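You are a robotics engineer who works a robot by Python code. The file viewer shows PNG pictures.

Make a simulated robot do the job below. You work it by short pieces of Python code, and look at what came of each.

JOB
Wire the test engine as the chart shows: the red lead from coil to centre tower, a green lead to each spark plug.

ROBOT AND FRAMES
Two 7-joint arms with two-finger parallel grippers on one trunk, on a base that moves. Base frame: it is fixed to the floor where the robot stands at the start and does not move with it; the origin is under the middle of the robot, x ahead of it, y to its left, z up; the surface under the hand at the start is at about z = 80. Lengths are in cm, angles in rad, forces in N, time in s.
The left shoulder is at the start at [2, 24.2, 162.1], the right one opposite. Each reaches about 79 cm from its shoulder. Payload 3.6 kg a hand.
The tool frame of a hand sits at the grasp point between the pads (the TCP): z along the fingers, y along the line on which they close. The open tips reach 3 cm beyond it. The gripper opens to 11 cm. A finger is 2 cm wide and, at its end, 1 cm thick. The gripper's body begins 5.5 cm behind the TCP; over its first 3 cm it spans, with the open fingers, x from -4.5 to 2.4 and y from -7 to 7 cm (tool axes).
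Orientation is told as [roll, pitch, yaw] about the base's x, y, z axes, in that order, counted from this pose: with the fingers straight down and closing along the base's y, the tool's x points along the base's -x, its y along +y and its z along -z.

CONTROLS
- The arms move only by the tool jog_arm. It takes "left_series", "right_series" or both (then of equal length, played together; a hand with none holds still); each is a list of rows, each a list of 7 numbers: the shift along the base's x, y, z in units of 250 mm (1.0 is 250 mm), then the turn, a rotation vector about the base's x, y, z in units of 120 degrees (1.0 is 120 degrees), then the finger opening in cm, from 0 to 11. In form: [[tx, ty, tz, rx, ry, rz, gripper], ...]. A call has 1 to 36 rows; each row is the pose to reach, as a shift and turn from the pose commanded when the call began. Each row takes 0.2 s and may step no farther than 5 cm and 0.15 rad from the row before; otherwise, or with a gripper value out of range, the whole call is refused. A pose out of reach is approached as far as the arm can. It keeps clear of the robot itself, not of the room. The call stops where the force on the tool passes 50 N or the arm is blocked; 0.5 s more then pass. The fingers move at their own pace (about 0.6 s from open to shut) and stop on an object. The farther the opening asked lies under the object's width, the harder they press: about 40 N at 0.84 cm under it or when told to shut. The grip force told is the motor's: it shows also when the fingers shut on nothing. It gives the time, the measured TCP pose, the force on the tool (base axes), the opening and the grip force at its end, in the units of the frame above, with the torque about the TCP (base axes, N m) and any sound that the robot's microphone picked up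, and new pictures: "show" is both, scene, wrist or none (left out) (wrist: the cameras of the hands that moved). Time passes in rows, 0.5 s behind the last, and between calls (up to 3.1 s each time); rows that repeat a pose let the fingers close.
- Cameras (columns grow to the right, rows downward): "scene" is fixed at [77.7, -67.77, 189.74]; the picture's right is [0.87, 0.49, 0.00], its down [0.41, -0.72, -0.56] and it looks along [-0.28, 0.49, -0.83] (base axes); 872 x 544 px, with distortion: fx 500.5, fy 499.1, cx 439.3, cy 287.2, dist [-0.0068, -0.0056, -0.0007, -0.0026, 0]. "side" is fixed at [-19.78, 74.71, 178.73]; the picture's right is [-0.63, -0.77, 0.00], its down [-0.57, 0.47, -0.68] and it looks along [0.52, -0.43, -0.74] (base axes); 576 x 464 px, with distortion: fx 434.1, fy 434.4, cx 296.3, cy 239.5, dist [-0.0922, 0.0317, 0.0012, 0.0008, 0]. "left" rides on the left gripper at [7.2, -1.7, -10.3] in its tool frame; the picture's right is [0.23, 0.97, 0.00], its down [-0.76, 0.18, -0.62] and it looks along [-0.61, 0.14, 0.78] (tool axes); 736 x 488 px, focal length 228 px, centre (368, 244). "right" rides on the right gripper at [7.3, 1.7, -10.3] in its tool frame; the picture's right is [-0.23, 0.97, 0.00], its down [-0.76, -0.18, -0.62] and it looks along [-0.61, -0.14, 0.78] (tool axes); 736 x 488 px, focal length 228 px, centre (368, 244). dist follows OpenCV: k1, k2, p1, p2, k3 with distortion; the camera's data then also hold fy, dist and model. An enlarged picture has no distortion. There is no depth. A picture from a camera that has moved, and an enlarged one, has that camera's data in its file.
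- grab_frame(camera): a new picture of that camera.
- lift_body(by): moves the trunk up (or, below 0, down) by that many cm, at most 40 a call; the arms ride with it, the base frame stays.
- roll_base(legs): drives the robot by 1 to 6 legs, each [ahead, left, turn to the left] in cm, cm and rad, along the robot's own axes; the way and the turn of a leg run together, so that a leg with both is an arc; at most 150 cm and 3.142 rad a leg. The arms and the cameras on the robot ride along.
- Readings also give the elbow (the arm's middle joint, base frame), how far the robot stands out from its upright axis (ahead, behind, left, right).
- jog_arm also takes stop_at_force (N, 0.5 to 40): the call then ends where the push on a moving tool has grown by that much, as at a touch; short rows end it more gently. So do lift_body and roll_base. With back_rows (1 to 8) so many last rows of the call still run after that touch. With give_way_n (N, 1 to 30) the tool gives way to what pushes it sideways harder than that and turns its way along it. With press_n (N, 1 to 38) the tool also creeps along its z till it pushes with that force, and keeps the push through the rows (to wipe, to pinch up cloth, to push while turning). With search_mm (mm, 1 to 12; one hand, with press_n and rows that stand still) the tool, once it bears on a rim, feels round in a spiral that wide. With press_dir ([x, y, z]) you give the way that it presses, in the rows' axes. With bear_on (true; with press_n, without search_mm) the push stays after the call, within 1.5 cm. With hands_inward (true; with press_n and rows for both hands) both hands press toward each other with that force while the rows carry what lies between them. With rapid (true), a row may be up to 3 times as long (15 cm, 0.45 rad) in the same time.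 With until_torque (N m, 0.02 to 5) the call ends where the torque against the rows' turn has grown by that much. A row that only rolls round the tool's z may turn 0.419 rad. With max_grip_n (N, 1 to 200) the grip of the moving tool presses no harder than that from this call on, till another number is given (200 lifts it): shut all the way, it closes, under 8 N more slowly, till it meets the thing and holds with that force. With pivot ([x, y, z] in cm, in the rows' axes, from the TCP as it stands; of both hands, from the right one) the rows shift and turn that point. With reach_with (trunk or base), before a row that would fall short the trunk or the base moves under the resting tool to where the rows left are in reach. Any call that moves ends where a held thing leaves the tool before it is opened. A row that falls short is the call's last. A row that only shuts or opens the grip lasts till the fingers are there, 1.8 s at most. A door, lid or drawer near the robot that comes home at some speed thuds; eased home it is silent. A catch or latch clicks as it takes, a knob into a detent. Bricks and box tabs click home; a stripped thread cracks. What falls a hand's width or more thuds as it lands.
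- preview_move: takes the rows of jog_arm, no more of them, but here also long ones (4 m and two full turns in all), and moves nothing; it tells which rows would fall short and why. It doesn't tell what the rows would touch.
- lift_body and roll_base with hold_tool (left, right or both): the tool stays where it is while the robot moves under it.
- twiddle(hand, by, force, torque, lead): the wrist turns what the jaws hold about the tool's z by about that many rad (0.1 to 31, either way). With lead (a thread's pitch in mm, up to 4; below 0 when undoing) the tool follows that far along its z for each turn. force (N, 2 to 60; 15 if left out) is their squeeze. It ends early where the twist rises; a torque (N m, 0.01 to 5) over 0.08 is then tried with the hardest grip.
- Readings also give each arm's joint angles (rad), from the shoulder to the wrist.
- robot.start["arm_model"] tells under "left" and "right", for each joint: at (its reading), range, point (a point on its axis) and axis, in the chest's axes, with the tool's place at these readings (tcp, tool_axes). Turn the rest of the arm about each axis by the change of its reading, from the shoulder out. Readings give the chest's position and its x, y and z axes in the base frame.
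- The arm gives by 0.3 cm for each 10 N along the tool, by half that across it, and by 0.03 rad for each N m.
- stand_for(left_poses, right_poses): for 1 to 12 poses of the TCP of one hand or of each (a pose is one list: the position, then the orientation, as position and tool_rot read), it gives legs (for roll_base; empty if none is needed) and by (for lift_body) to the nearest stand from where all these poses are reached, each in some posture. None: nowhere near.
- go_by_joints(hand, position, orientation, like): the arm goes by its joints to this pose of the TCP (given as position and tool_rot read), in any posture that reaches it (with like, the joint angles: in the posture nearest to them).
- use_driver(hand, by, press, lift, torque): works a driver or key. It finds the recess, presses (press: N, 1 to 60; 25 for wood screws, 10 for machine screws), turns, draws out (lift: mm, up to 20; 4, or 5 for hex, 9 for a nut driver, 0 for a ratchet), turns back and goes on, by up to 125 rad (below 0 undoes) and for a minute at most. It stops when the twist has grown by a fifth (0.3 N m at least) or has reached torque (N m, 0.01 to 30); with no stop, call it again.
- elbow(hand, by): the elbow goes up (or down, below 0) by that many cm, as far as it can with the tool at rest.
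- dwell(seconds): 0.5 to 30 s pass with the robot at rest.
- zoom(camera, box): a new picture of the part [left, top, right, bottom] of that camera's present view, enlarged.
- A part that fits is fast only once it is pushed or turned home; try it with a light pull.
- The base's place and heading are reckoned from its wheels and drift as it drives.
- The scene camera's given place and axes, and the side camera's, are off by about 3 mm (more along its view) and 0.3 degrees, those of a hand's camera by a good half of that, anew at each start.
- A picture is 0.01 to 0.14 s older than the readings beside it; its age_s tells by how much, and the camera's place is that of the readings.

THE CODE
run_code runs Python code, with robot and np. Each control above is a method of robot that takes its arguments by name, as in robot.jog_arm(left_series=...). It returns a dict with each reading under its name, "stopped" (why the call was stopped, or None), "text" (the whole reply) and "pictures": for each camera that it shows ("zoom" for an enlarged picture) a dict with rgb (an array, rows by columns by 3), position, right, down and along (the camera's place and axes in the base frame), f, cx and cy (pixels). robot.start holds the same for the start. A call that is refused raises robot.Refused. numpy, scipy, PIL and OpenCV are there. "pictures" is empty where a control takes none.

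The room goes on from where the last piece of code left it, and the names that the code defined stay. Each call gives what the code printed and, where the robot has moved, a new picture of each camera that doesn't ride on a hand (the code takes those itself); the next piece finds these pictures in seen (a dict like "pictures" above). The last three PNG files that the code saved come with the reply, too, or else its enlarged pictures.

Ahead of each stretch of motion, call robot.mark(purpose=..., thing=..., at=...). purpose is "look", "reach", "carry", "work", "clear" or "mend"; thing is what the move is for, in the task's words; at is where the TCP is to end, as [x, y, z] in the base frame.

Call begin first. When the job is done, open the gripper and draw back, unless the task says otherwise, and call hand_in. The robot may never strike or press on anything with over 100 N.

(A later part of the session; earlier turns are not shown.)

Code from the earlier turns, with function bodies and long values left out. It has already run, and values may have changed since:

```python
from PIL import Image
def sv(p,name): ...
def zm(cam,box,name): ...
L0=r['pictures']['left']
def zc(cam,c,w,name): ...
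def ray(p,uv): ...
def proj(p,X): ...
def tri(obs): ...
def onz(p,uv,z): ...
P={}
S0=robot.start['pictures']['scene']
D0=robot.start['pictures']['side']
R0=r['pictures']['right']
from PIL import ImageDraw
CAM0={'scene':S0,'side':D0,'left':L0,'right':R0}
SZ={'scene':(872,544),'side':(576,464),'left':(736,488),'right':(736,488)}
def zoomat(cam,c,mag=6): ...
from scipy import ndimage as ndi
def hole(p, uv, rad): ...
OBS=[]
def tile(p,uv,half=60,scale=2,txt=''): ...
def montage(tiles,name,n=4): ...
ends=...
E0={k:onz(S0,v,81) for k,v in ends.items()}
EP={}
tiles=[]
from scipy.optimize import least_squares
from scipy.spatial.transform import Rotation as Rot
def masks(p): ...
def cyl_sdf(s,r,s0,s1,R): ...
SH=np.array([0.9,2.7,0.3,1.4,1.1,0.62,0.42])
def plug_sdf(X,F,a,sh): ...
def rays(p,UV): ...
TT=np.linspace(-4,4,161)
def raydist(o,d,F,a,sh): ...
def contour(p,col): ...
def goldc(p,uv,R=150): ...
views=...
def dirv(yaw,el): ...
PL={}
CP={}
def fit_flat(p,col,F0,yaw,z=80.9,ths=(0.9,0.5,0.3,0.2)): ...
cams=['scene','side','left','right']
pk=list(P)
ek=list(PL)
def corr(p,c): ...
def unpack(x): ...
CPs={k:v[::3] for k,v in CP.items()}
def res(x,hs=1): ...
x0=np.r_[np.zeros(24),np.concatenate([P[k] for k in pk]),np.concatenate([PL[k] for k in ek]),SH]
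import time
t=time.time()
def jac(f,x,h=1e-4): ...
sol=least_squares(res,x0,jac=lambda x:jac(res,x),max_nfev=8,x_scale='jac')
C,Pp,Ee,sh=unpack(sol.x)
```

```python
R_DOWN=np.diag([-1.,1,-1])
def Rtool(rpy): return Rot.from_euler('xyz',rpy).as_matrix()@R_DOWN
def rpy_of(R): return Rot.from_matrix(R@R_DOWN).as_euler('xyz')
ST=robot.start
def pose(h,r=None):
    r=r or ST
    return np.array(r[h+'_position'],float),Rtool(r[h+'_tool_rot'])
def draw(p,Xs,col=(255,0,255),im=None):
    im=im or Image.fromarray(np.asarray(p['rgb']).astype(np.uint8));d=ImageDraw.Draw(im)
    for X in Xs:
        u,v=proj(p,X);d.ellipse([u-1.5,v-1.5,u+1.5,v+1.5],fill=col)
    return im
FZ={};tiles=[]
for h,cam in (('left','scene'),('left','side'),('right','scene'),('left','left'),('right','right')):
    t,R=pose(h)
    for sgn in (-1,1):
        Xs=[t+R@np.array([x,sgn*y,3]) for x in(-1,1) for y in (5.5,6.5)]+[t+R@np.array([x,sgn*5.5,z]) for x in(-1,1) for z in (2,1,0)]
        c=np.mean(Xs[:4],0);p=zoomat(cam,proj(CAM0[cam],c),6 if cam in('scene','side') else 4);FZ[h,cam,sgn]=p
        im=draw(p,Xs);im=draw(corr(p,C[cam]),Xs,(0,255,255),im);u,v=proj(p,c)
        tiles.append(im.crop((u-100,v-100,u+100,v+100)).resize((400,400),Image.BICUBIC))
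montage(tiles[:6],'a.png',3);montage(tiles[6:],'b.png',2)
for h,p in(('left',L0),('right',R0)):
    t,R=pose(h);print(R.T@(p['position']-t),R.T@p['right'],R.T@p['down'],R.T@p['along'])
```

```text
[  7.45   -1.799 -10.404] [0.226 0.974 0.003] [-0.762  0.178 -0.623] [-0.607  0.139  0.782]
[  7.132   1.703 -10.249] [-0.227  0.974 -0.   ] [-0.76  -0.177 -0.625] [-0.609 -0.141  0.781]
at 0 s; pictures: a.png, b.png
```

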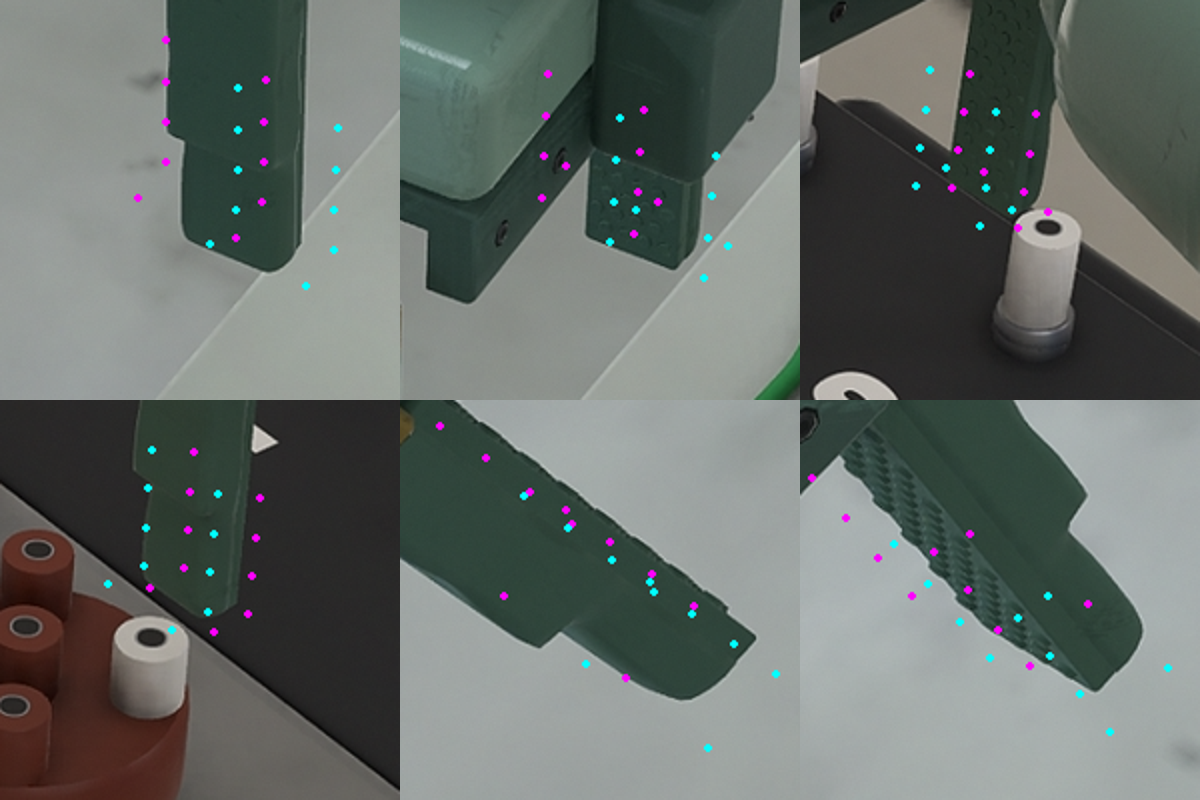

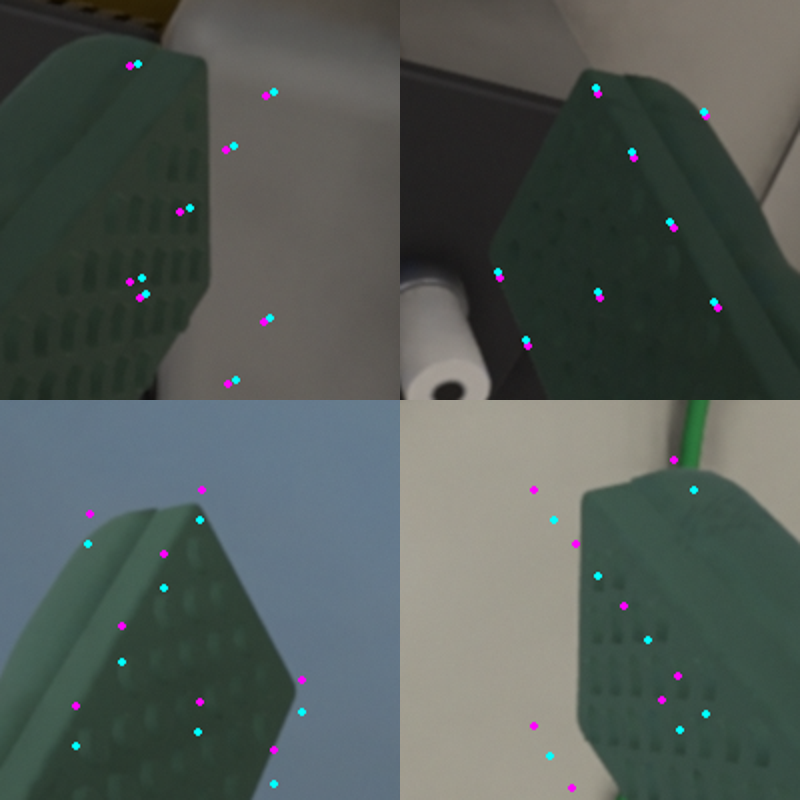

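```python
tiles=[];FO={}
for key,p in FZ.items():
    h,cam,sgn=key;t,R=pose(h);c=t+R@np.array([0,sgn*5.7,3]);u,v=proj(p,c)
    x0=int(u)-(50 if cam in('scene','side') else 100);y0=int(v)-(50 if cam in('scene','side') else 100);n=100 if cam in('scene','side') else 200
    FO[key]=(x0,y0,500/n)
    a=np.asarray(p['rgb']).astype(float);a=255*(a/255)**0.6
    im=Image.fromarray(a.astype(np.uint8)).crop((x0,y0,x0+n,y0+n)).resize((500,500),Image.BICUBIC);ImageDraw.Draw(im).text((2,2),str(key),fill=(255,255,0));tiles.append(im)
montage(tiles[:6],'a.png',3);montage(tiles[6:],'b.png',2)
for i in range(3):
    r=robot.grab_frame(camera='left');print(r['pictures']['left']['position'],r['pictures']['left']['along'],r.get('left_position'),r['text'])
```

```text
[ 33.17   4.54 125.09] [ 0.607  0.14  -0.782] None taken
[ 33.17   4.54 125.09] [ 0.607  0.14  -0.782] None taken
[ 33.17   4.54 125.09] [ 0.607  0.14  -0.782] None taken
at 0 s; pictures: a.png, b.png
```

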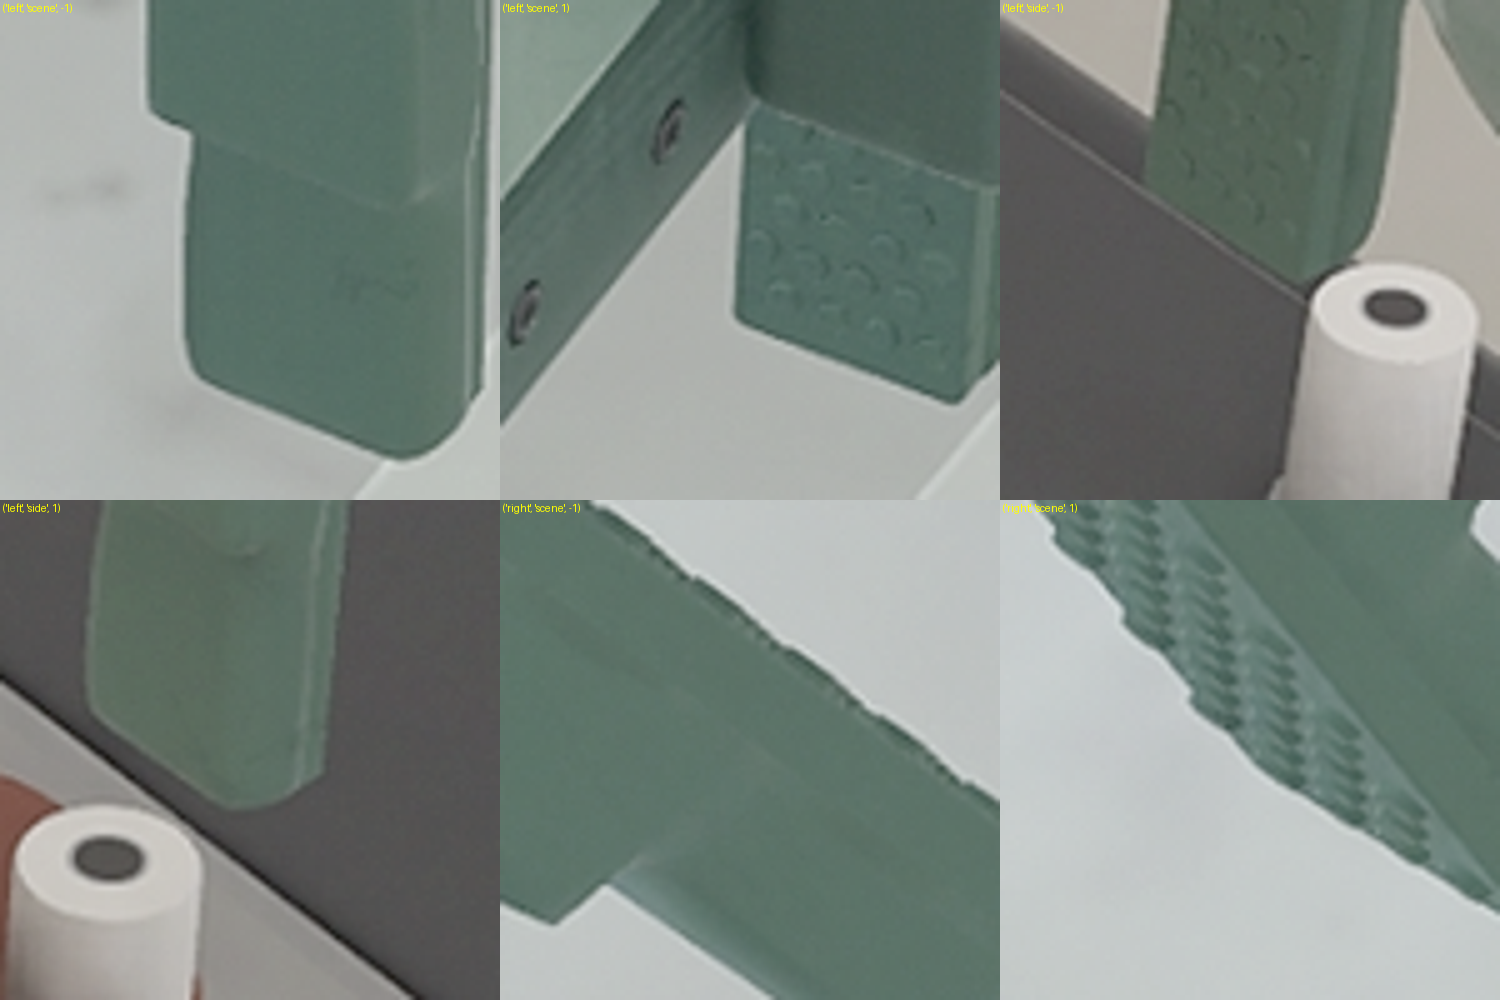

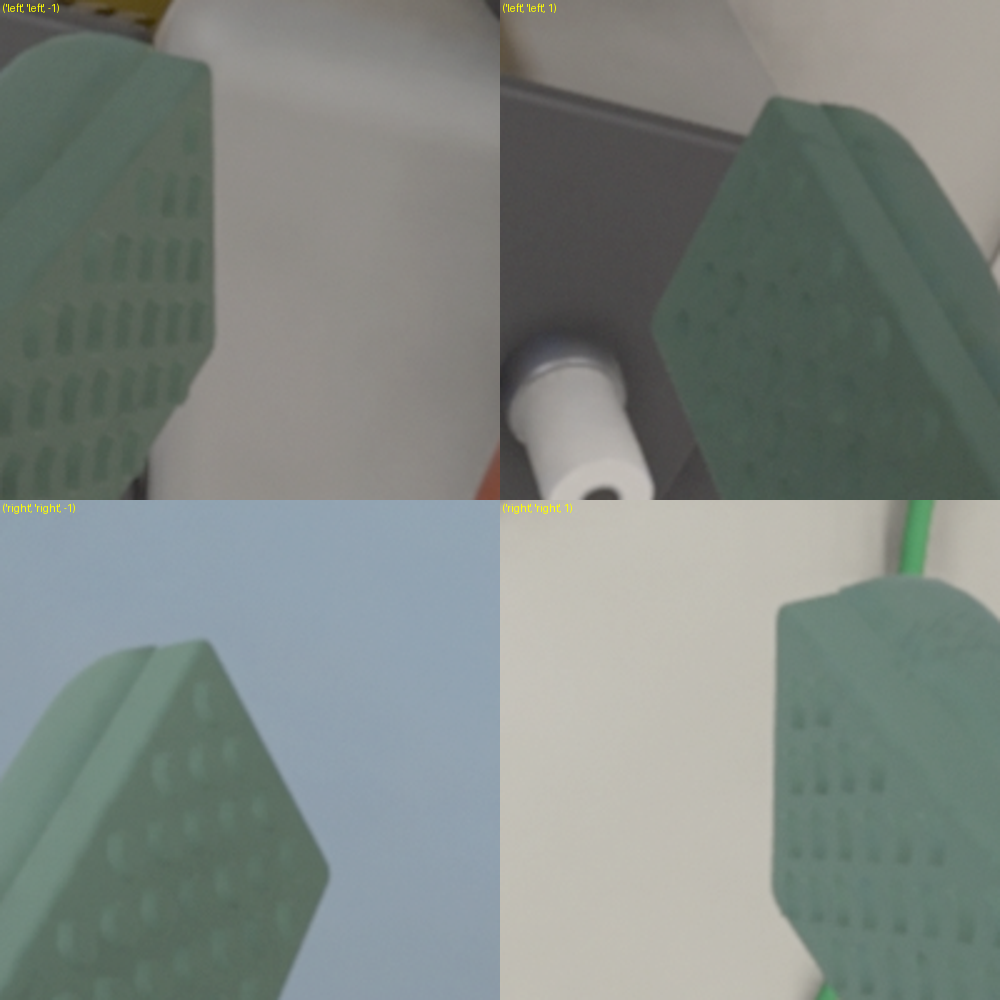

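```python
FOBS=[]
def addf(h,cam,sgn,xs,uv):
    x0,y0,s=FO[h,cam,sgn];FOBS.append((h,cam,sgn,xs,np.array([x0+(uv[0]+.5)/s-.5,y0+(uv[1]+.5)/s-.5])))
addf('left','left',-1,1,(211,62));addf('left','left',-1,-1,(215,346));addf('left','left',1,1,(272,96));addf('left','left',1,-1,(149,328))
addf('right','right',-1,1,(208,137));addf('right','right',-1,-1,(332,374));addf('right','right',1,1,(277,105));addf('right','right',1,-1,(272,400))
addf('left','scene',1,1,(234,322));addf('left','scene',1,-1,(458,408));addf('left','scene',-1,-1,(483,388))
addf('left','side',1,1,(324,272));addf('left','side',-1,-1,(144,187))
for sgn,uv in((-1,(357,238)),(1,(297,292))):
    t,R=pose('right');u,v=proj(FZ['right','scene',sgn],t+R@np.array([0,sgn*6,3]))
    FOBS.append(('right','scene',sgn,-1,np.array([round(u-100)+uv[0]/2-.25,round(v-100)+uv[1]/2-.25])))
n0=len(sol.x)
def res2(x):
    r=[res(x[:n0])];C=unpack(x[:n0])[0];g=x[n0:n0+3];dh={'left':x[n0+3:n0+6],'right':x[n0+6:n0+9]}
    r+=[(g-[1,5.5,3])/[0.1,0.2,0.05],dh['left']/0.04,dh['right']/0.04]
    for h,cam,sgn,xs,uv in FOBS:
        t,R=pose(h);X=t+R@(g*[xs,sgn,1])+(dh[h] if cam!=h else 0)
        r.append((proj(corr(FZ[h,cam,sgn],C[cam]),X)-uv)/1.0)
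    return np.concatenate(r)
sol2=least_squares(res2,np.r_[sol.x,1,5.5,3,np.zeros(6)],jac=lambda x:jac(res2,x),max_nfev=8,x_scale='jac');print(sol2.cost)
C,Pp,Ee,sh=unpack(sol2.x[:n0])
for c in C:print(c,C[c][:3],np.degrees(C[c][3:]))
for k in Pp:print(k,Pp[k])
for k in Ee:print(k,Ee[k])
print(sh,sol2.x[n0:]);print(sol2.fun[24:24+2*len(OBS)]*0.6);print(sol2.fun[-2*len(FOBS):].reshape(-1,2))
```

```text
85.48565904754182
scene [-0.482 -0.026  0.703] [ 0.024 -0.005  0.26 ]
side [-0.692  0.158 -0.307] [-0.093 -0.178  0.041]
left [ 0.191  0.286 -0.076] [ 0.148 -0.282  0.089]
right [ 0.03  -0.217 -0.302] [ 0.182 -0.199  0.046]
T1 [52.377  1.553 97.94 ]
T4 [52.556  6.055 97.941]
T3 [57.063  5.882 97.947]
T2 [56.885  1.379 97.946]
TC [54.719  3.716 97.943]
CO [ 68.975  -2.859 101.035]
P2 [ 55.311 -20.35   93.144]
P3 [68.001 22.276 93.158]
P4 [56.992 22.667 93.151]
P1 [ 66.3   -20.76   93.151]
Ra [ 46.827 -22.631  80.837   1.403  -0.004]
Rb [ 45.599 -57.435  80.832  -1.462   0.002]
Aa [33.295 10.269 80.792  1.518  0.003]
Ab [ 30.805 -36.907  80.763  -1.621   0.002]
Ba [ 36.585 -38.075  80.798  -3.121  -0.082]
Bb [ 83.329 -43.7    80.801  -0.239  -0.003]
Ca [78.832 27.34  80.801  1.682  0.006]
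Cb [ 83.98  -19.761  80.801  -1.456  -0.005]
Da [31.225 30.918 80.785 -1.606 -0.   ]
Db [33.066 78.153 80.793  1.537  0.006]
[0.834 2.746 0.266 1.403 1.056 0.607 0.386] [ 0.977  5.582  2.98  -0.015 -0.016 -0.017 -0.008 -0.015  0.009]
[ 0.057 -0.354  0.054 -0.214  0.016 -0.187  0.079 -0.177  0.21   0.205
  0.044  0.313  0.129  0.199  0.191  0.207  0.104 -0.04   0.142 -0.029
  0.193  0.228  0.215 -0.092 -0.15   0.027 -0.039  0.025  0.022 -0.174
  0.114 -0.047  0.01  -0.025  0.229 -0.055 -0.472  0.324  0.     0.
  0.124 -0.449  0.021  0.724  0.064  0.228  0.078 -0.451 -0.215  0.962
  0.094 -0.136  0.13  -0.117  0.191 -0.222]
[[ 0.036  0.056]
 [ 0.065  0.713]
 [-0.264 -0.294]
 [ 0.296 -0.679]
 [-0.695  0.215]
 [ 0.409 -0.048]
 [ 0.151  0.186]
 [-0.271 -0.524]
 [-0.29  -0.623]
 [ 0.242 -0.252]
 [-0.369  0.681]
 [-0.739  0.245]
 [-0.278 -0.701]
 [ 0.283 -0.411]
 [-0.08   0.404]]
at 0 s; pictures: none, as the robot has not moved
```

```python
SH=sh.copy();P={k:v.copy() for k,v in Pp.items()};PL={k:v.copy() for k,v in Ee.items()}
CC={k:v.copy() for k,v in C.items()}
# hand camera corrections kept in the camera's own axes
HC={}
for h,p in(('left',L0),('right',R0)):
    M=np.c_[p['right'],p['down'],p['along']];HC[h]=np.r_[M.T@C[h][:3],M.T@C[h][3:]]
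def cal(p,cam):
    if cam in HC:
        M=np.c_[p['right'],p['down'],p['along']];return corr(p,np.r_[M@HC[cam][:3],M@HC[cam][3:]])
    return corr(p,CC[cam])
Sc=cal(S0,'scene');Dc=cal(D0,'side')
for h,p in(('left',L0),('right',R0)):
    t,R=pose(h);p=cal(p,h);print(R.T@(p['position']-t),R.T@p['right'],R.T@p['down'],R.T@p['along'])
print('table',[onz(Sc,u,80) for u in((241,448),(540,95),(729,163),(565,543))],onz(Dc,(110,445),80),onz(Dc,(29,257),80))
print('chart',tri([(Sc,(613,60)),(Dc,(68,278))]),tri([(Sc,(578,145)),(Dc,(222,187))]),tri([(Sc,(510,200)),(Dc,(267,283))]),onz(Dc,(137,378),80))
print('plate',tri([(Sc,(432,348)),(Dc,(389,166))]),tri([(Sc,(606,243)),(Dc,(229,190))]),tri([(Sc,(529,209)),(Dc,(268,229))]))
for u in((432,348),(520,396),(551,340),(468,297),(606,243),(529,209),(582,285)):print(onz(Sc,u,89))
for pos,rpy in (([84,-18.5,83],[0,0,1.57]),([82,-43,83],[0,0,0]),([79,26,83],[0,0,-1.57]),([33,9,83],[0,0,1.57]),([69,-3,104],[0,-0.8,0])):
    print(pos,robot.stand_for(right_poses=[pos+rpy])['text'],'|',robot.stand_for(left_poses=[pos+rpy])['text'])
sv(robot.zoom(camera='side',box=[300,200,576,464])['pictures']['zoom'],'a.png')
sv(robot.zoom(camera='scene',box=[100,0,520,400])['pictures']['zoom'],'b.png')
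sv(robot.zoom(camera='right',box=[250,0,600,230])['pictures']['zoom'],'c.png')
```

```text
[  7.259  -1.514 -10.328] [0.227 0.974 0.001] [-0.758  0.178 -0.627] [-0.611  0.142  0.779]
[ 7.102  1.486 -9.946] [-0.226  0.974 -0.004] [-0.758 -0.179 -0.627] [-0.611 -0.138  0.779]
table [array([ 23.706, -61.52 ,  80.   ]), array([29.805, 88.077, 80.   ]), array([97.126, 85.754, 80.   ]), array([ 92.384, -43.853,  80.   ])] [28.33  88.007 80.   ] [96.402 85.52  80.   ]
chart (array([ 53.13 ,  77.537, 106.419]), [0.13474335487452402, 0.13474335487452918]) (array([ 57.468,  36.028, 106.484]), [0.37627518189746084, 0.37627518189744436]) (array([42.427, 34.696, 80.284]), [0.5087436914824723, 0.5087436914824743]) [39.043 76.113 80.   ]
plate (array([ 49.88 , -23.224,  88.477]), [0.11192725478856046, 0.11192725478856982]) (array([73.701, 25.5  , 88.792]), [0.24595423449997192, 0.24595423449996032]) (array([51.535, 26.367, 89.161]), [0.01998124600075817, 0.019981246000765566])
[ 49.929 -23.517  89.   ]
[ 72.043 -24.068  89.   ]
[72.523 -8.208 89.   ]
[50.507 -7.291 89.   ]
[73.88  25.542 89.   ]
[51.481 26.5   89.   ]
[73.201  9.802 89.   ]
[84, -18.5, 83] legs: [[15.0, 0.0, 0.0], [0.0, 0.0, 1.047]]
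by: -50.0 | legs: [[15.0, -7.5, 0.0], [0.0, 0.0, -1.047]]
by: -50.0
[82, -43, 83] legs: [[15.0, -30.0, 0.0], [0.0, 0.0, 1.047]]
by: -40.0 | legs: [[15.0, -15.0, 0.0], [0.0, 0.0, -1.571]]
by: -50.0
[79, 26, 83] legs: [[15.0, 22.5, 0.0], [0.0, 0.0, 0.524]]
by: -50.0 | legs: [[15.0, 15.0, 0.0], [0.0, 0.0, -0.524]]
by: -50.0
[33, 9, 83] legs: [[7.5, 7.5, 0.0]]
by: -30.0 | legs: []
by: -30.0
[69, -3, 104] legs: [[7.5, 7.5, 0.0]]
by: -30.0 | legs: [[7.5, -7.5, 0.0]]
by: -40.0
at 0 s; pictures: scene, side, a.png, b.png, c.png
```

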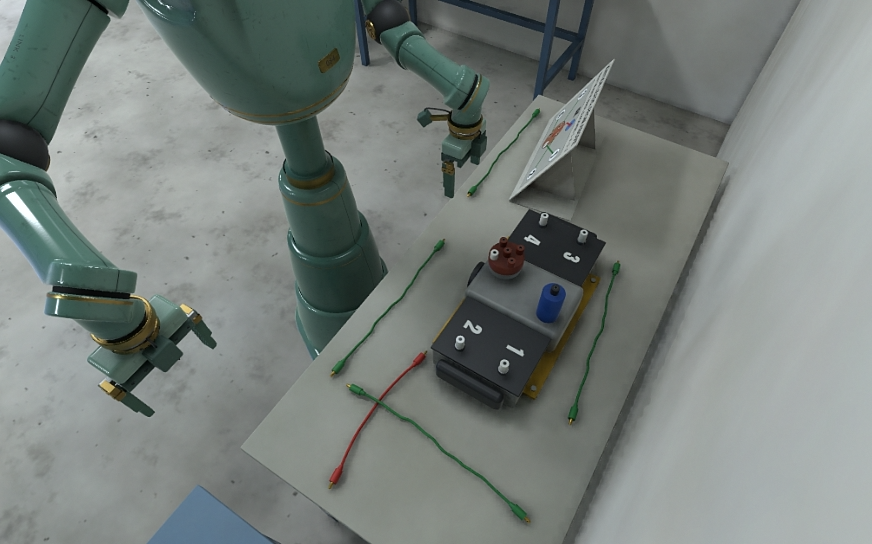

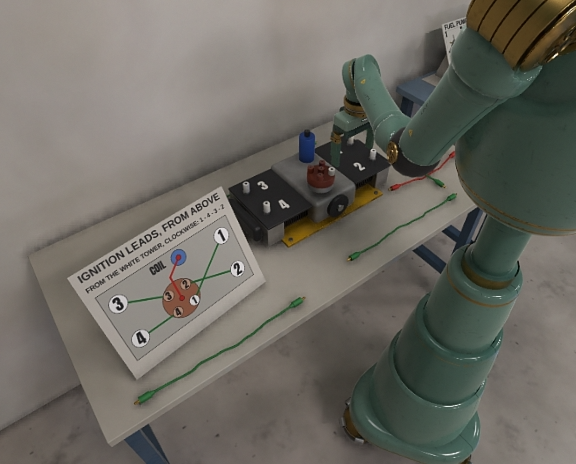

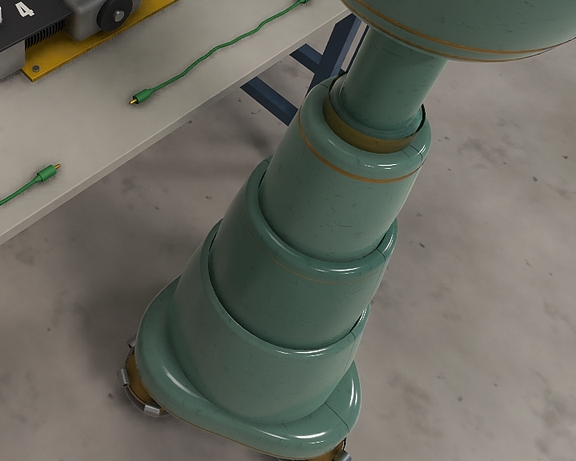

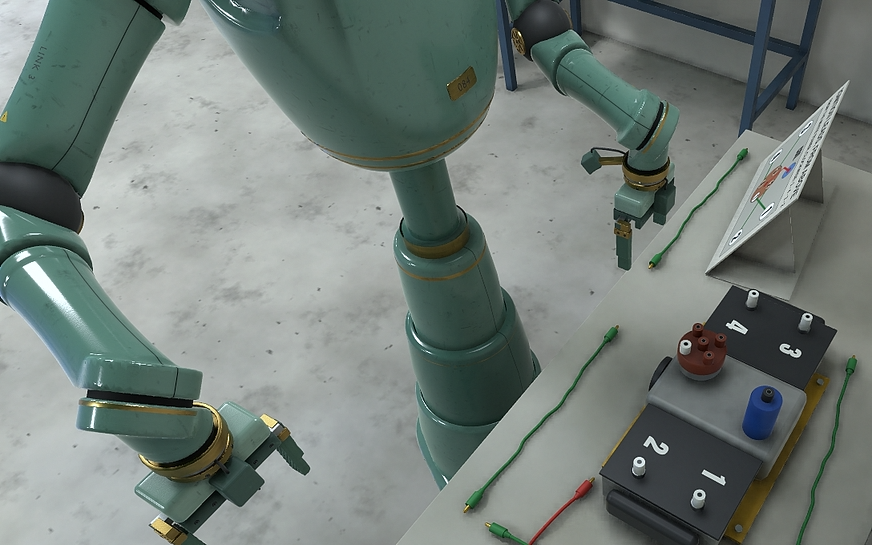

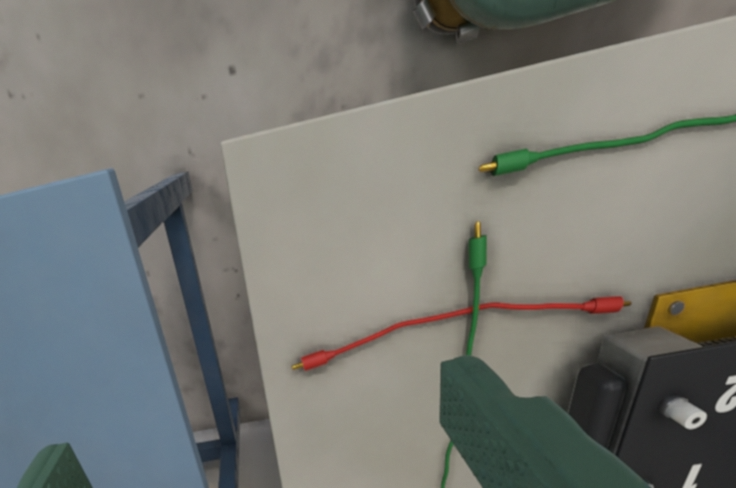

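```python
AM=robot.start['arm_model']
def fk(h,q):
    m=AM[h];R=np.eye(3);t=np.zeros(3);pts=[];axs=[]
    for i in range(7):
        p=np.array(m['point'][i]);a=np.array(m['axis'][i]);a=a/np.linalg.norm(a)
        pts.append(R@p+t);axs.append(R@a)
        Ri=Rot.from_rotvec(a*(q[i]-m['at'][i])).as_matrix()
        t=t+R@(p-Ri@p);R=R@Ri
    return R@np.array(m['tcp'])+t,R@np.array(m['tool_axes']).T,np.array(pts),np.array(axs)
def Rz(a):return Rot.from_rotvec([0,0,a]).as_matrix()
def ik(h,pos,R,q0,stand,qref=None,it=60):
    B=Rz(stand[2]);c=np.array([stand[0],stand[1],stand[3]]);pos=B.T@(pos-c);R=B.T@R
    q=np.array(q0,float);rg=np.array(AM[h]['range'])
    for _ in range(it):
        t,Rc,pts,axs=fk(h,q);e=np.r_[(pos-t)/30,Rot.from_matrix(R@Rc.T).as_rotvec()]
        if np.linalg.norm(e)<1e-3:break
        J=np.r_[np.cross(axs,t-pts).T/30,axs.T]
        dq=J.T@np.linalg.solve(J@J.T+2e-3*np.eye(6),e)
        q=np.clip(q+dq*min(1,0.3/abs(dq).max()),rg[:,0],rg[:,1])
    return q,np.linalg.norm(e),pts@B.T+c
TH=np.radians(55)
def R_from_axis(a,n,th=TH):
    # a: plug axis (to the pin), n: unit vector across it, from the hand to the plug
    z=np.cos(th)*a+np.sin(th)*n;x=np.sin(th)*a-np.cos(th)*n
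    return np.c_[x,np.cross(z,x),z]
def grasp_pose(F,a,n,th=TH,depth=0.66,s=-2.05):
    R=R_from_axis(a,n,th);c0=F+s*a+depth*n
    return c0-R@np.array([-1,0,3.]),R
DN=np.array([0,0,-1.]);UP=-DN
def pick_pose(k,th=TH): e=PL[k];return grasp_pose(e[:3],dirv(e[3],0),DN,th)
def ins_pose(X,yawdeg,th=TH): return grasp_pose(np.array(X,float),DN,dirv(np.radians(yawdeg),0),th)
def follow(h,poses,stand,q=None,names=None):
    q=np.array(AM[h]['at'] if q is None else q);B=Rz(stand[2]);c=np.array([stand[0],stand[1],stand[3]])
    t,R,_,_=fk(h,q);t=B@t+c;R=B@R
    for j,(t1,R1) in enumerate(poses):
        rv=Rot.from_matrix(R1@R.T).as_rotvec();worst=0
        for s in np.linspace(0,1,16)[1:]:
            q,e,pts=ik(h,t+(t1-t)*s,Rot.from_rotvec(rv*s).as_matrix()@R,q,stand);worst=max(worst,e)
        print(h,names[j] if names else j,'err %.3f %.3f'%(worst,e),np.round(q,2),'elb',np.round(pts[3]),'wr',np.round(pts[5]))
        t,R=t1,R1
    return q
def up(p,d):return p[0]+np.array(d,float),p[1]
st=(4,-8,0,124)
follow('right',[pick_pose('Rb'),up(pick_pose('Rb'),[0,0,45]),up(pick_pose('Rb'),[-3,40,48]),ins_pose([52,-18,108],20),ins_pose(P['CO'],40),pick_pose('Ab'),ins_pose(P['P2'],15),pick_pose('Ba'),up(pick_pose('Ba'),[5,10,55]),ins_pose(P['P1'],60)],st,names='Rb up over wait CO Ab P2 Ba up P1'.split())
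follow('left',[ins_pose([42,-8,95],-30),ins_pose(P['TC'],-20),pick_pose('Aa'),ins_pose([47,0,105],0),ins_pose(P['T2'],55),ins_pose([42,-20,90],-40),ins_pose(P['T1'],0)],st,names='air TC Aa wait T2 air T1'.split())
# body outline
for nm,pp,rings in(('a.png',Sc,0),('b.png',Dc,0)):
    Xs=[np.array([rx*np.cos(a),ry*np.sin(a),z]) for rx,ry,z in((14,14,122),(9.5,9.5,92),(12,12,64),(14.5,14.5,40)) for a in np.linspace(0,6.28,40)]
    draw(pp,Xs).save(nm)
```

```text
right Rb err 0.000 0.000 [ 0.39  0.78 -0.63  1.54  0.96 -2.04 -0.58] elb [ 17. -53. 103.] wr [ 44. -44.  99.]
right up err 0.001 0.001 [ 2.32  1.04 -1.94  1.68  2.66 -2.86  0.02] elb [ 20. -58. 136.] wr [ 44. -44. 144.]
right over err 0.503 0.503 [ 2.65 -0.15 -2.26  1.31  2.86 -2.34  0.07] elb [ 22. -25. 150.] wr [ 40.  -3. 148.]
right wait err 0.320 0.000 [ 1.86  0.75 -1.97  2.28  0.92 -1.24  1.92] elb [ 30. -51. 130.] wr [ 35. -24. 122.]
right CO err 0.001 0.000 [ 1.73  0.11 -2.22  1.18  1.14 -0.24  1.09] elb [ 37. -33. 127.] wr [ 55. -14. 115.]
right Ab err 0.001 0.001 [ 1.57  0.31 -2.57  2.01  1.7  -1.52  0.75] elb [ 36. -40. 122.] wr [ 32. -23.  99.]
right P2 err 0.000 0.000 [ 1.36  0.72 -1.91  2.02  0.47 -1.19  1.95] elb [ 30. -51. 118.] wr [ 38. -25. 107.]
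right Ba err 0.000 0.000 [ 1.41  0.63 -2.21  1.29  2.5  -1.61  0.95] elb [ 32. -49. 118.] wr [ 50. -38.  99.]
right up err 2.351 2.351 [ 2.97 -0.4  -2.57  0.62  2.86 -2.86  1.73] elb [ 13. -18. 151.] wr [ 29.  -1. 169.]
right P1 err 2.257 0.001 [ 0.88  0.47 -0.78  1.1   1.85 -1.08 -0.63] elb [ 30. -44. 107.] wr [ 57. -36. 107.]
left air err 0.000 0.000 [ 0.16  0.24 -0.82  2.31  0.41 -1.59  0.88] elb [13. 22. 94.] wr [ 26.   1. 109.]
left TC err 0.001 0.001 [ 0.37  0.38 -0.52  2.11  0.69 -1.52  0.82] elb [19. 27. 97.] wr [ 38.  10. 112.]
left Aa err 0.001 0.001 [ 0.85  0.36 -1.62  1.81  2.06 -2.86  1.16] elb [ 29.  25. 104.] wr [33. -4. 99.]
left wait err 0.000 0.000 [ 0.77  0.35 -1.04  2.35  1.03 -2.55  2.1 ] elb [ 28.  24. 103.] wr [ 29.   0. 119.]
left T2 err 0.000 0.000 [ 0.8  -0.18 -0.85  1.28  0.67 -2.77  2.66] elb [ 29.   8. 104.] wr [ 47. -13. 112.]
left air err 0.000 0.000 [ 1.13  0.19 -1.86  1.93  0.44 -1.35  1.85] elb [ 34.  19. 110.] wr [ 28.  -8. 104.]
left T1 err 0.001 0.001 [ 1.15  0.56 -1.56  2.13  0.81 -1.91  2.17] elb [ 32.  30. 113.] wr [ 34.   2. 112.]
at 0 s; pictures: a.png, b.png
```

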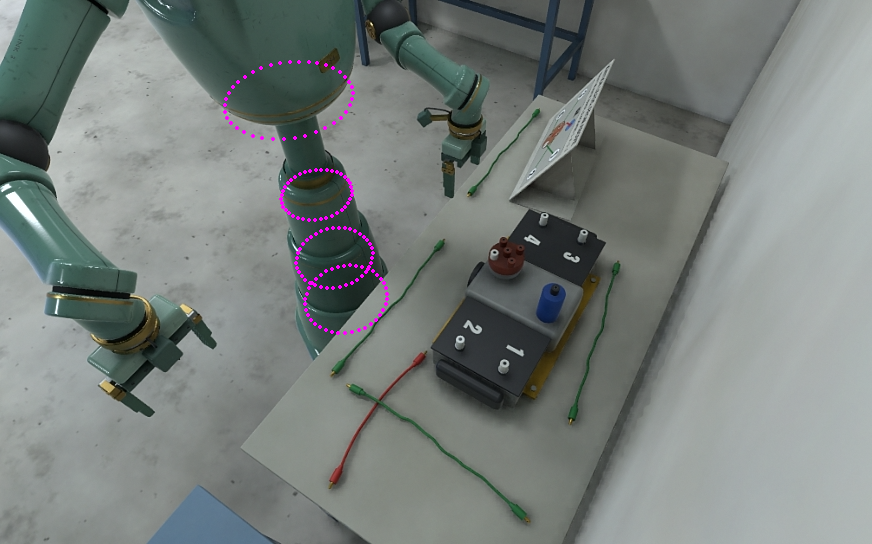

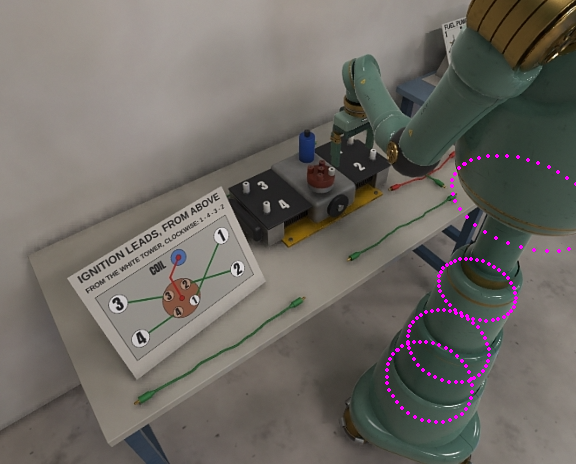

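```python
from scipy.interpolate import PchipInterpolator, CubicSpline
TH=np.radians(65)
def grasp_pose(F,a,n,th=TH,depth=0.66,s=None):
    if s is None: s=-0.42-2*np.sin(th)
    R=R_from_axis(a,n,th);c0=F+s*a+depth*n
    return c0-R@np.array([-1,0,3.]),R
def pick_pose(k,th=TH,depth=0.66): e=PL[k];return grasp_pose(e[:3],dirv(e[3],0),DN,th,depth)
def ins_pose(X,yawdeg,th=TH): return grasp_pose(np.array(X,float),DN,dirv(np.radians(yawdeg),0),th)
HS=('left','right')
CMD={h:pose(h) for h in HS};GR={h:11. for h in HS}
def upd(r,reset=()):
    global ST
    ST={**ST,**{k:v for k,v in r.items() if k!='pictures'}}
    for h in reset: CMD[h]=pose(h)
def status(r=None):
    r=r or ST
    print('t',r['clock'],'stopped',r['stopped'])
    for h in HS: print(' ',h,r[h+'_position'],r[h+'_tool_rot'],'F',r[h+'_force'],'w',r[h+'_grip_width'],r[h+'_gripper_force'],'q',np.round(r[h+'_joint angles'],2),'elb',r[h+'_elbow'],'err',np.round(pose(h,r)[0]-CMD[h][0],2))
def row(h,t,R,g,c=None):
    t0,R0=c or CMD[h]
    return [float(v) for v in np.r_[(t-t0)/25,Rot.from_matrix(R@R0.T).as_rotvec()/np.radians(120),g]]
def plan(W,grip=None,v=4.0,w=0.13,ease=2.0):
    grip=grip or {};n=len(next(iter(W.values())));D={}
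    seg=np.full(n,1e-3)
    for h,ws in W.items():
        ps=[CMD[h]]+list(ws)
        for i in range(n): seg[i]=max(seg[i],np.linalg.norm(ps[i+1][0]-ps[i][0])/v,Rot.from_matrix(ps[i+1][1]@ps[i][1].T).magnitude()/w)
        D[h]=np.array([np.r_[p[0],Rot.from_matrix(p[1]@CMD[h][1].T).as_rotvec()] for p in ps])
    u=np.r_[0,np.cumsum(seg)];F={h:PchipInterpolator(u,D[h]) for h in W}
    uu=np.linspace(0,u[-1],400);ds=np.full(399,1e-6)
    for h in W:
        y=F[h](uu);Rr=Rot.from_rotvec(y[:,3:])
        ds=np.maximum(ds,np.maximum(np.linalg.norm(np.diff(y[:,:3],axis=0),axis=1)/v,(Rr[1:]*Rr[:-1].inv()).magnitude()/w))
    s=np.r_[0,np.cumsum(ds)];N=max(2,int(np.ceil(s[-1]+min(ease,s[-1]))))
    tt=np.linspace(0,N,20*N+1);sp=np.clip(np.minimum(tt,N-tt)/min(ease,N/2),0,1);cs=np.r_[0,np.cumsum((sp[1:]+sp[:-1])/2)];cs=cs/cs[-1]*s[-1]
    ur=np.interp(cs[20::20],s,uu);out={}
    for h in W:
        y=F[h](ur);g=grip.get(h,GR[h])
        out[h+'_series']=[[float(x) for x in np.r_[(yy[:3]-CMD[h][0])/25,yy[3:]/np.radians(120),g]] for yy in y]
    return out
def go(W,grip=None,v=4.0,w=0.13,ease=2.0,check=True,quiet=False,**kw):
    rows=plan(W,grip,v,w,ease);N=len(next(iter(rows.values())));assert N<=36,N
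    if check:
        pv=robot.preview_move(**rows)
        if not pv_ok(pv): print(pv['text']);raise RuntimeError('preview')
    r=robot.jog_arm(**rows,**kw);upd(r)
    for h in W:
        GR[h]=(grip or {}).get(h,GR[h]);CMD[h]=W[h][-1] if not r['stopped'] else pose(h)
    if not quiet or r['stopped']: print('rows',N);status()
    return r
Rc=cal(R0,'right')
print('blue corner',tri([(Sc,(200,485)),(Rc,(304,81))]))
print(robot.preview_move(right_series=[[0.1,0,0,0,0,0,5]]))
print(robot.preview_move(right_series=[[0.1,0,0,0,0,0,5],[2,0,0,0,0,0,5]]))
st=(3,-11,0,129)
hang=lambda X,yaw,tilt,th=TH:grasp_pose(np.array(X,float),Rot.from_rotvec(dirv(np.radians(yaw),0)*np.radians(tilt)).apply(DN),dirv(np.radians(yaw),0),th)
print(hang([0,0,0],0,-60)[1]@np.array([np.sin(TH),0,np.cos(TH)]))
follow('right',[pick_pose('Rb'),hang([44,-66,105],0,-80),hang([52,-25,132],15,-60),ins_pose([58,-18,108],25),ins_pose(P['CO'],40),pick_pose('Ab'),ins_pose(P['P2'],15),pick_pose('Ba'),ins_pose([50,-30,138],20),ins_pose(P['P1'],60)],st,names='Rb up over wait CO Ab P2 Ba up P1'.split())
follow('left',[ins_pose([52,-15,103],-20),ins_pose(P['TC'],-10),pick_pose('Aa'),ins_pose([47,0,105],0),ins_pose(P['T2'],55),ins_pose([46,-25,95],-40),ins_pose(P['T1'],0)],st,names='air TC Aa wait T2 air T1'.split())
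```

```text
blue corner (array([ 22.988, -71.529,  82.695]), [0.0844458604729397, 0.08444586047292649])
{'stopped': None, 'text': 'every row is in reach', 'every row is in reach': '', 'pictures': {}}
{'stopped': None, 'text': 'right hand would fall short: row 2 (row 2: the arm is stretched; short by 33.1 cm and 0.0 rad; no clear posture reaches the last pose from here; it does with the base 45.0 cm ahead and 0.0 to the left; with reach_with the robot looks for a place from which the rows are in reach)', 'right hand would fall short': 'row 2 (row 2: the arm is stretched; short by 33.1 cm and 0.0 rad; no clear posture reaches the last pose from here; it does with the base 45.0 cm ahead and 0.0 to the left; with reach_with the robot looks for a place from which the rows are in reach)', 'pictures': {}}
[ 0.    -0.866 -0.5  ]
right Rb err 0.000 0.000 [ 0.4   0.69 -0.6   1.37  0.94 -1.85 -0.74] elb [ 17. -54. 107.] wr [ 44. -47. 101.]
right up err 0.000 0.000 [-0.57  0.76  0.31  2.07 -0.47 -0.65  0.21] elb [ -5. -57. 109.] wr [ 24. -56. 107.]
right over err 0.056 0.000 [ 0.82 -0.11 -0.48  2.28  0.42 -2.36  0.07] elb [ 29. -30. 110.] wr [ 31. -21. 137.]
right wait err 0.000 0.000 [ 0.36 -0.02 -0.28  1.98  0.61 -1.42  0.33] elb [ 19. -34. 101.] wr [ 40. -26. 119.]
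right CO err 0.001 0.000 [ 0.78 -0.16 -0.48  1.    0.72 -0.76 -0.13] elb [ 28. -29. 109.] wr [ 54. -16. 112.]
right Ab err 0.000 0.000 [ 0.14  0.45 -0.78  1.89  1.21 -2.63  0.33] elb [ 11. -47. 101.] wr [ 31. -26. 100.]
right P2 err 0.000 0.000 [ 0.11  0.14 -0.44  1.82  0.11 -0.88  0.55] elb [ 11. -38.  98.] wr [ 36. -25. 104.]
right Ba err 0.001 0.001 [ 0.38 -0.15  0.3   1.32  0.93 -2.86  0.99] elb [ 19. -31. 101.] wr [ 47. -38. 100.]
right up err 0.965 0.921 [ 1.67 -0.4   0.84  2.37  0.47 -2.86  0.13] elb [ 34. -25. 134.] wr [ 22. -47. 148.]
right P1 err 0.934 0.001 [ 0.76 -0.13  0.44  0.82  1.19 -1.51 -1.06] elb [ 28. -32. 108.] wr [ 56. -38. 104.]
left air err 0.000 0.000 [ 0.43  0.1  -0.88  1.94  0.16 -1.4   1.05] elb [ 20.  14. 101.] wr [ 33.  -8. 114.]
left TC err 0.001 0.001 [ 0.29  0.51 -0.69  2.01  0.17 -1.13  1.1 ] elb [ 15.  27. 103.] wr [ 35.   7. 109.]
left Aa err 0.000 0.000 [ 0.59  0.51 -1.34  1.79  1.42 -2.39  0.49] elb [ 21.  26. 106.] wr [ 33.  -0. 100.]
left wait err 0.000 0.000 [ 0.4   0.43 -0.93  2.33  0.24 -1.9   1.56] elb [ 18.  24. 103.] wr [ 27.   0. 116.]
left T2 err 0.000 0.000 [ 0.59 -0.25 -0.67  1.16 -0.2  -2.18  2.2 ] elb [ 24.   4. 106.] wr [ 46. -15. 109.]
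left air err 0.000 0.000 [ 0.79  0.19 -1.52  1.74  0.09 -1.07  1.46] elb [ 27.  16. 107.] wr [ 31. -12. 106.]
left T1 err 0.000 0.000 [ 0.58  0.58 -1.15  2.04  0.16 -1.58  1.75] elb [ 21.  28. 106.] wr [ 33.   2. 109.]
at 0 s; pictures: scene, side
```

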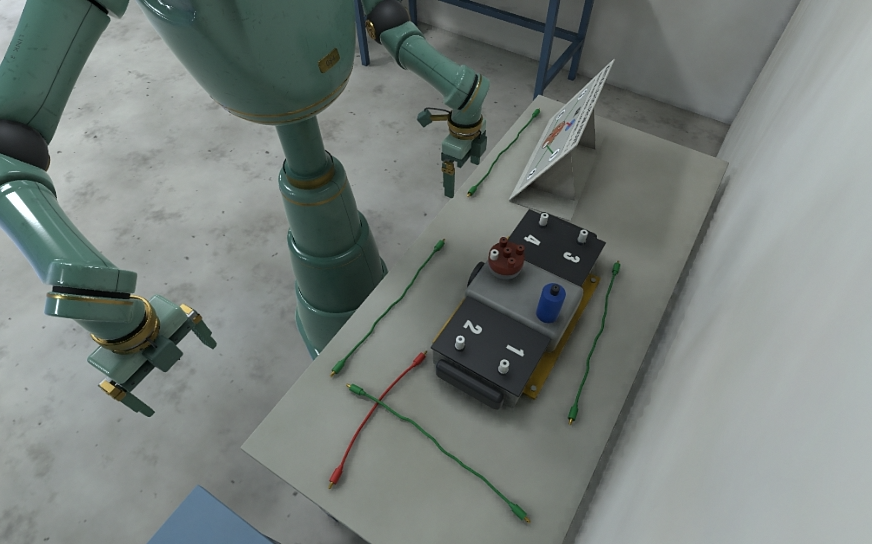

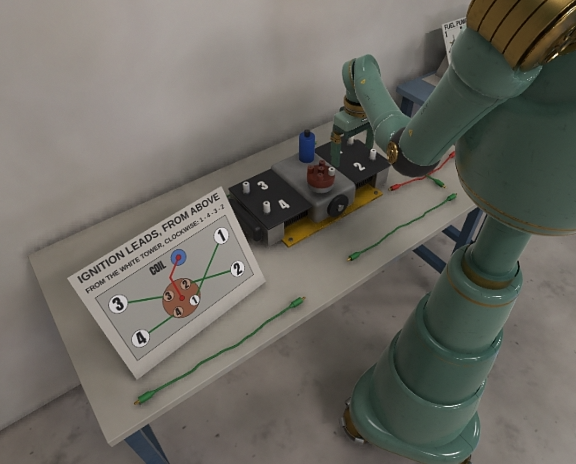

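```python
def pv_ok(pv): return 'every row is in reach' in pv['text']
def mk(purpose,thing,at): robot.mark(purpose=purpose,thing=thing,at=[float(round(x,2)) for x in at])
g=pick_pose('Rb');print(g)
mk('reach','red lead',g[0])
r=robot.roll_base(legs=[[3,-11,0]]);upd(r,HS);status();print(r['robot x, y, heading'],r['chest position'])
lw=(np.array([46,-1,113.]),R_from_axis(DN,dirv(np.radians(-20),0),np.radians(55)))
r=go({'right':[up(g,[0,0,33+7])],'left':[lw]},{'right':3.6,'left':4.5})
r=robot.lift_body(by=-33,hold_tool='left');upd(r,HS);status();print(r['robot x, y, heading'],r['chest position'],r['chest axes'])
sv(robot.grab_frame(camera='left')['pictures']['left'],'a.png');sv(robot.grab_frame(camera='right')['pictures']['right'],'b.png')
```

```text
(array([ 45.318, -54.856,  83.314]), array([[ 0.098, -0.994,  0.046],
       [-0.901, -0.108, -0.42 ],
       [ 0.423,  0.   , -0.906]]))
t 1.5 stopped None
  left [43.5, -4.56, 114.69] [0.0, 0.0, -0.001] F [0.1, 0.9, 0.5] w 10.99 0.0 q [ 0.34 -0.11 -0.46  1.31  0.74 -2.05  1.16] elb [18.12, 8.51, 133.86] err [0. 0. 0.]
  right [32.87, -71.16, 126.43] [-0.002, 0.003, -0.003] F [0.3, 0.8, 0.4] w 10.99 0.0 q [-0.14  1.04  0.25  1.45  1.66 -1.92  0.39] elb [5.74, -62.35, 146.4] err [0. 0. 0.]
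[2.94, -11.05, 0.003] [2.94, -10.67, 161.97]
rows 16
t 5.2 stopped None
  left [46.16, -0.98, 112.89] [-0.002, -0.961, -0.348] F [-0.1, 0.5, -0.4] w 4.49 0.0 q [ 0.08  0.32 -0.74  1.53 -0.13 -0.6   0.87] elb [9.32, 21.33, 132.16] err [ 0.16  0.02 -0.11]
  right [45.39, -55.09, 123.25] [0.001, 0.434, 1.681] F [-0.2, 0.8, 0.2] w 3.61 0.0 q [ 0.43  0.77 -0.55  1.57  1.16 -2.11 -0.61] elb [16.78, -55.78, 141.63] err [ 0.07 -0.23 -0.06]
t 10.5 stopped None
  left [46.14, -1.16, 113.1] [-0.004, -0.962, -0.345] F [-0.6, 0.7, 0.2] w 4.49 0.0 q [ 0.43  0.22 -0.51  2.44  0.85 -2.09  1.07] elb [20.51, 18.33, 101.27] err [0. 0. 0.]
  right [45.55, -55.14, 90.25] [0.0, 0.434, 1.679] F [0.3, -0.5, -0.2] w 3.61 0.0 q [ 0.49  0.89 -0.66  1.67  1.24 -2.06 -0.51] elb [17.88, -58.33, 111.0] err [0. 0. 0.]
[2.94, -11.03, 0.002] [5.48, -10.89, 129.25] [[0.9975, -0.0009, -0.07], [0.0009, 1.0, 0.0001], [0.07, -0.0002, 0.9975]]
at 11 s; pictures: scene, side, a.png, b.png
```

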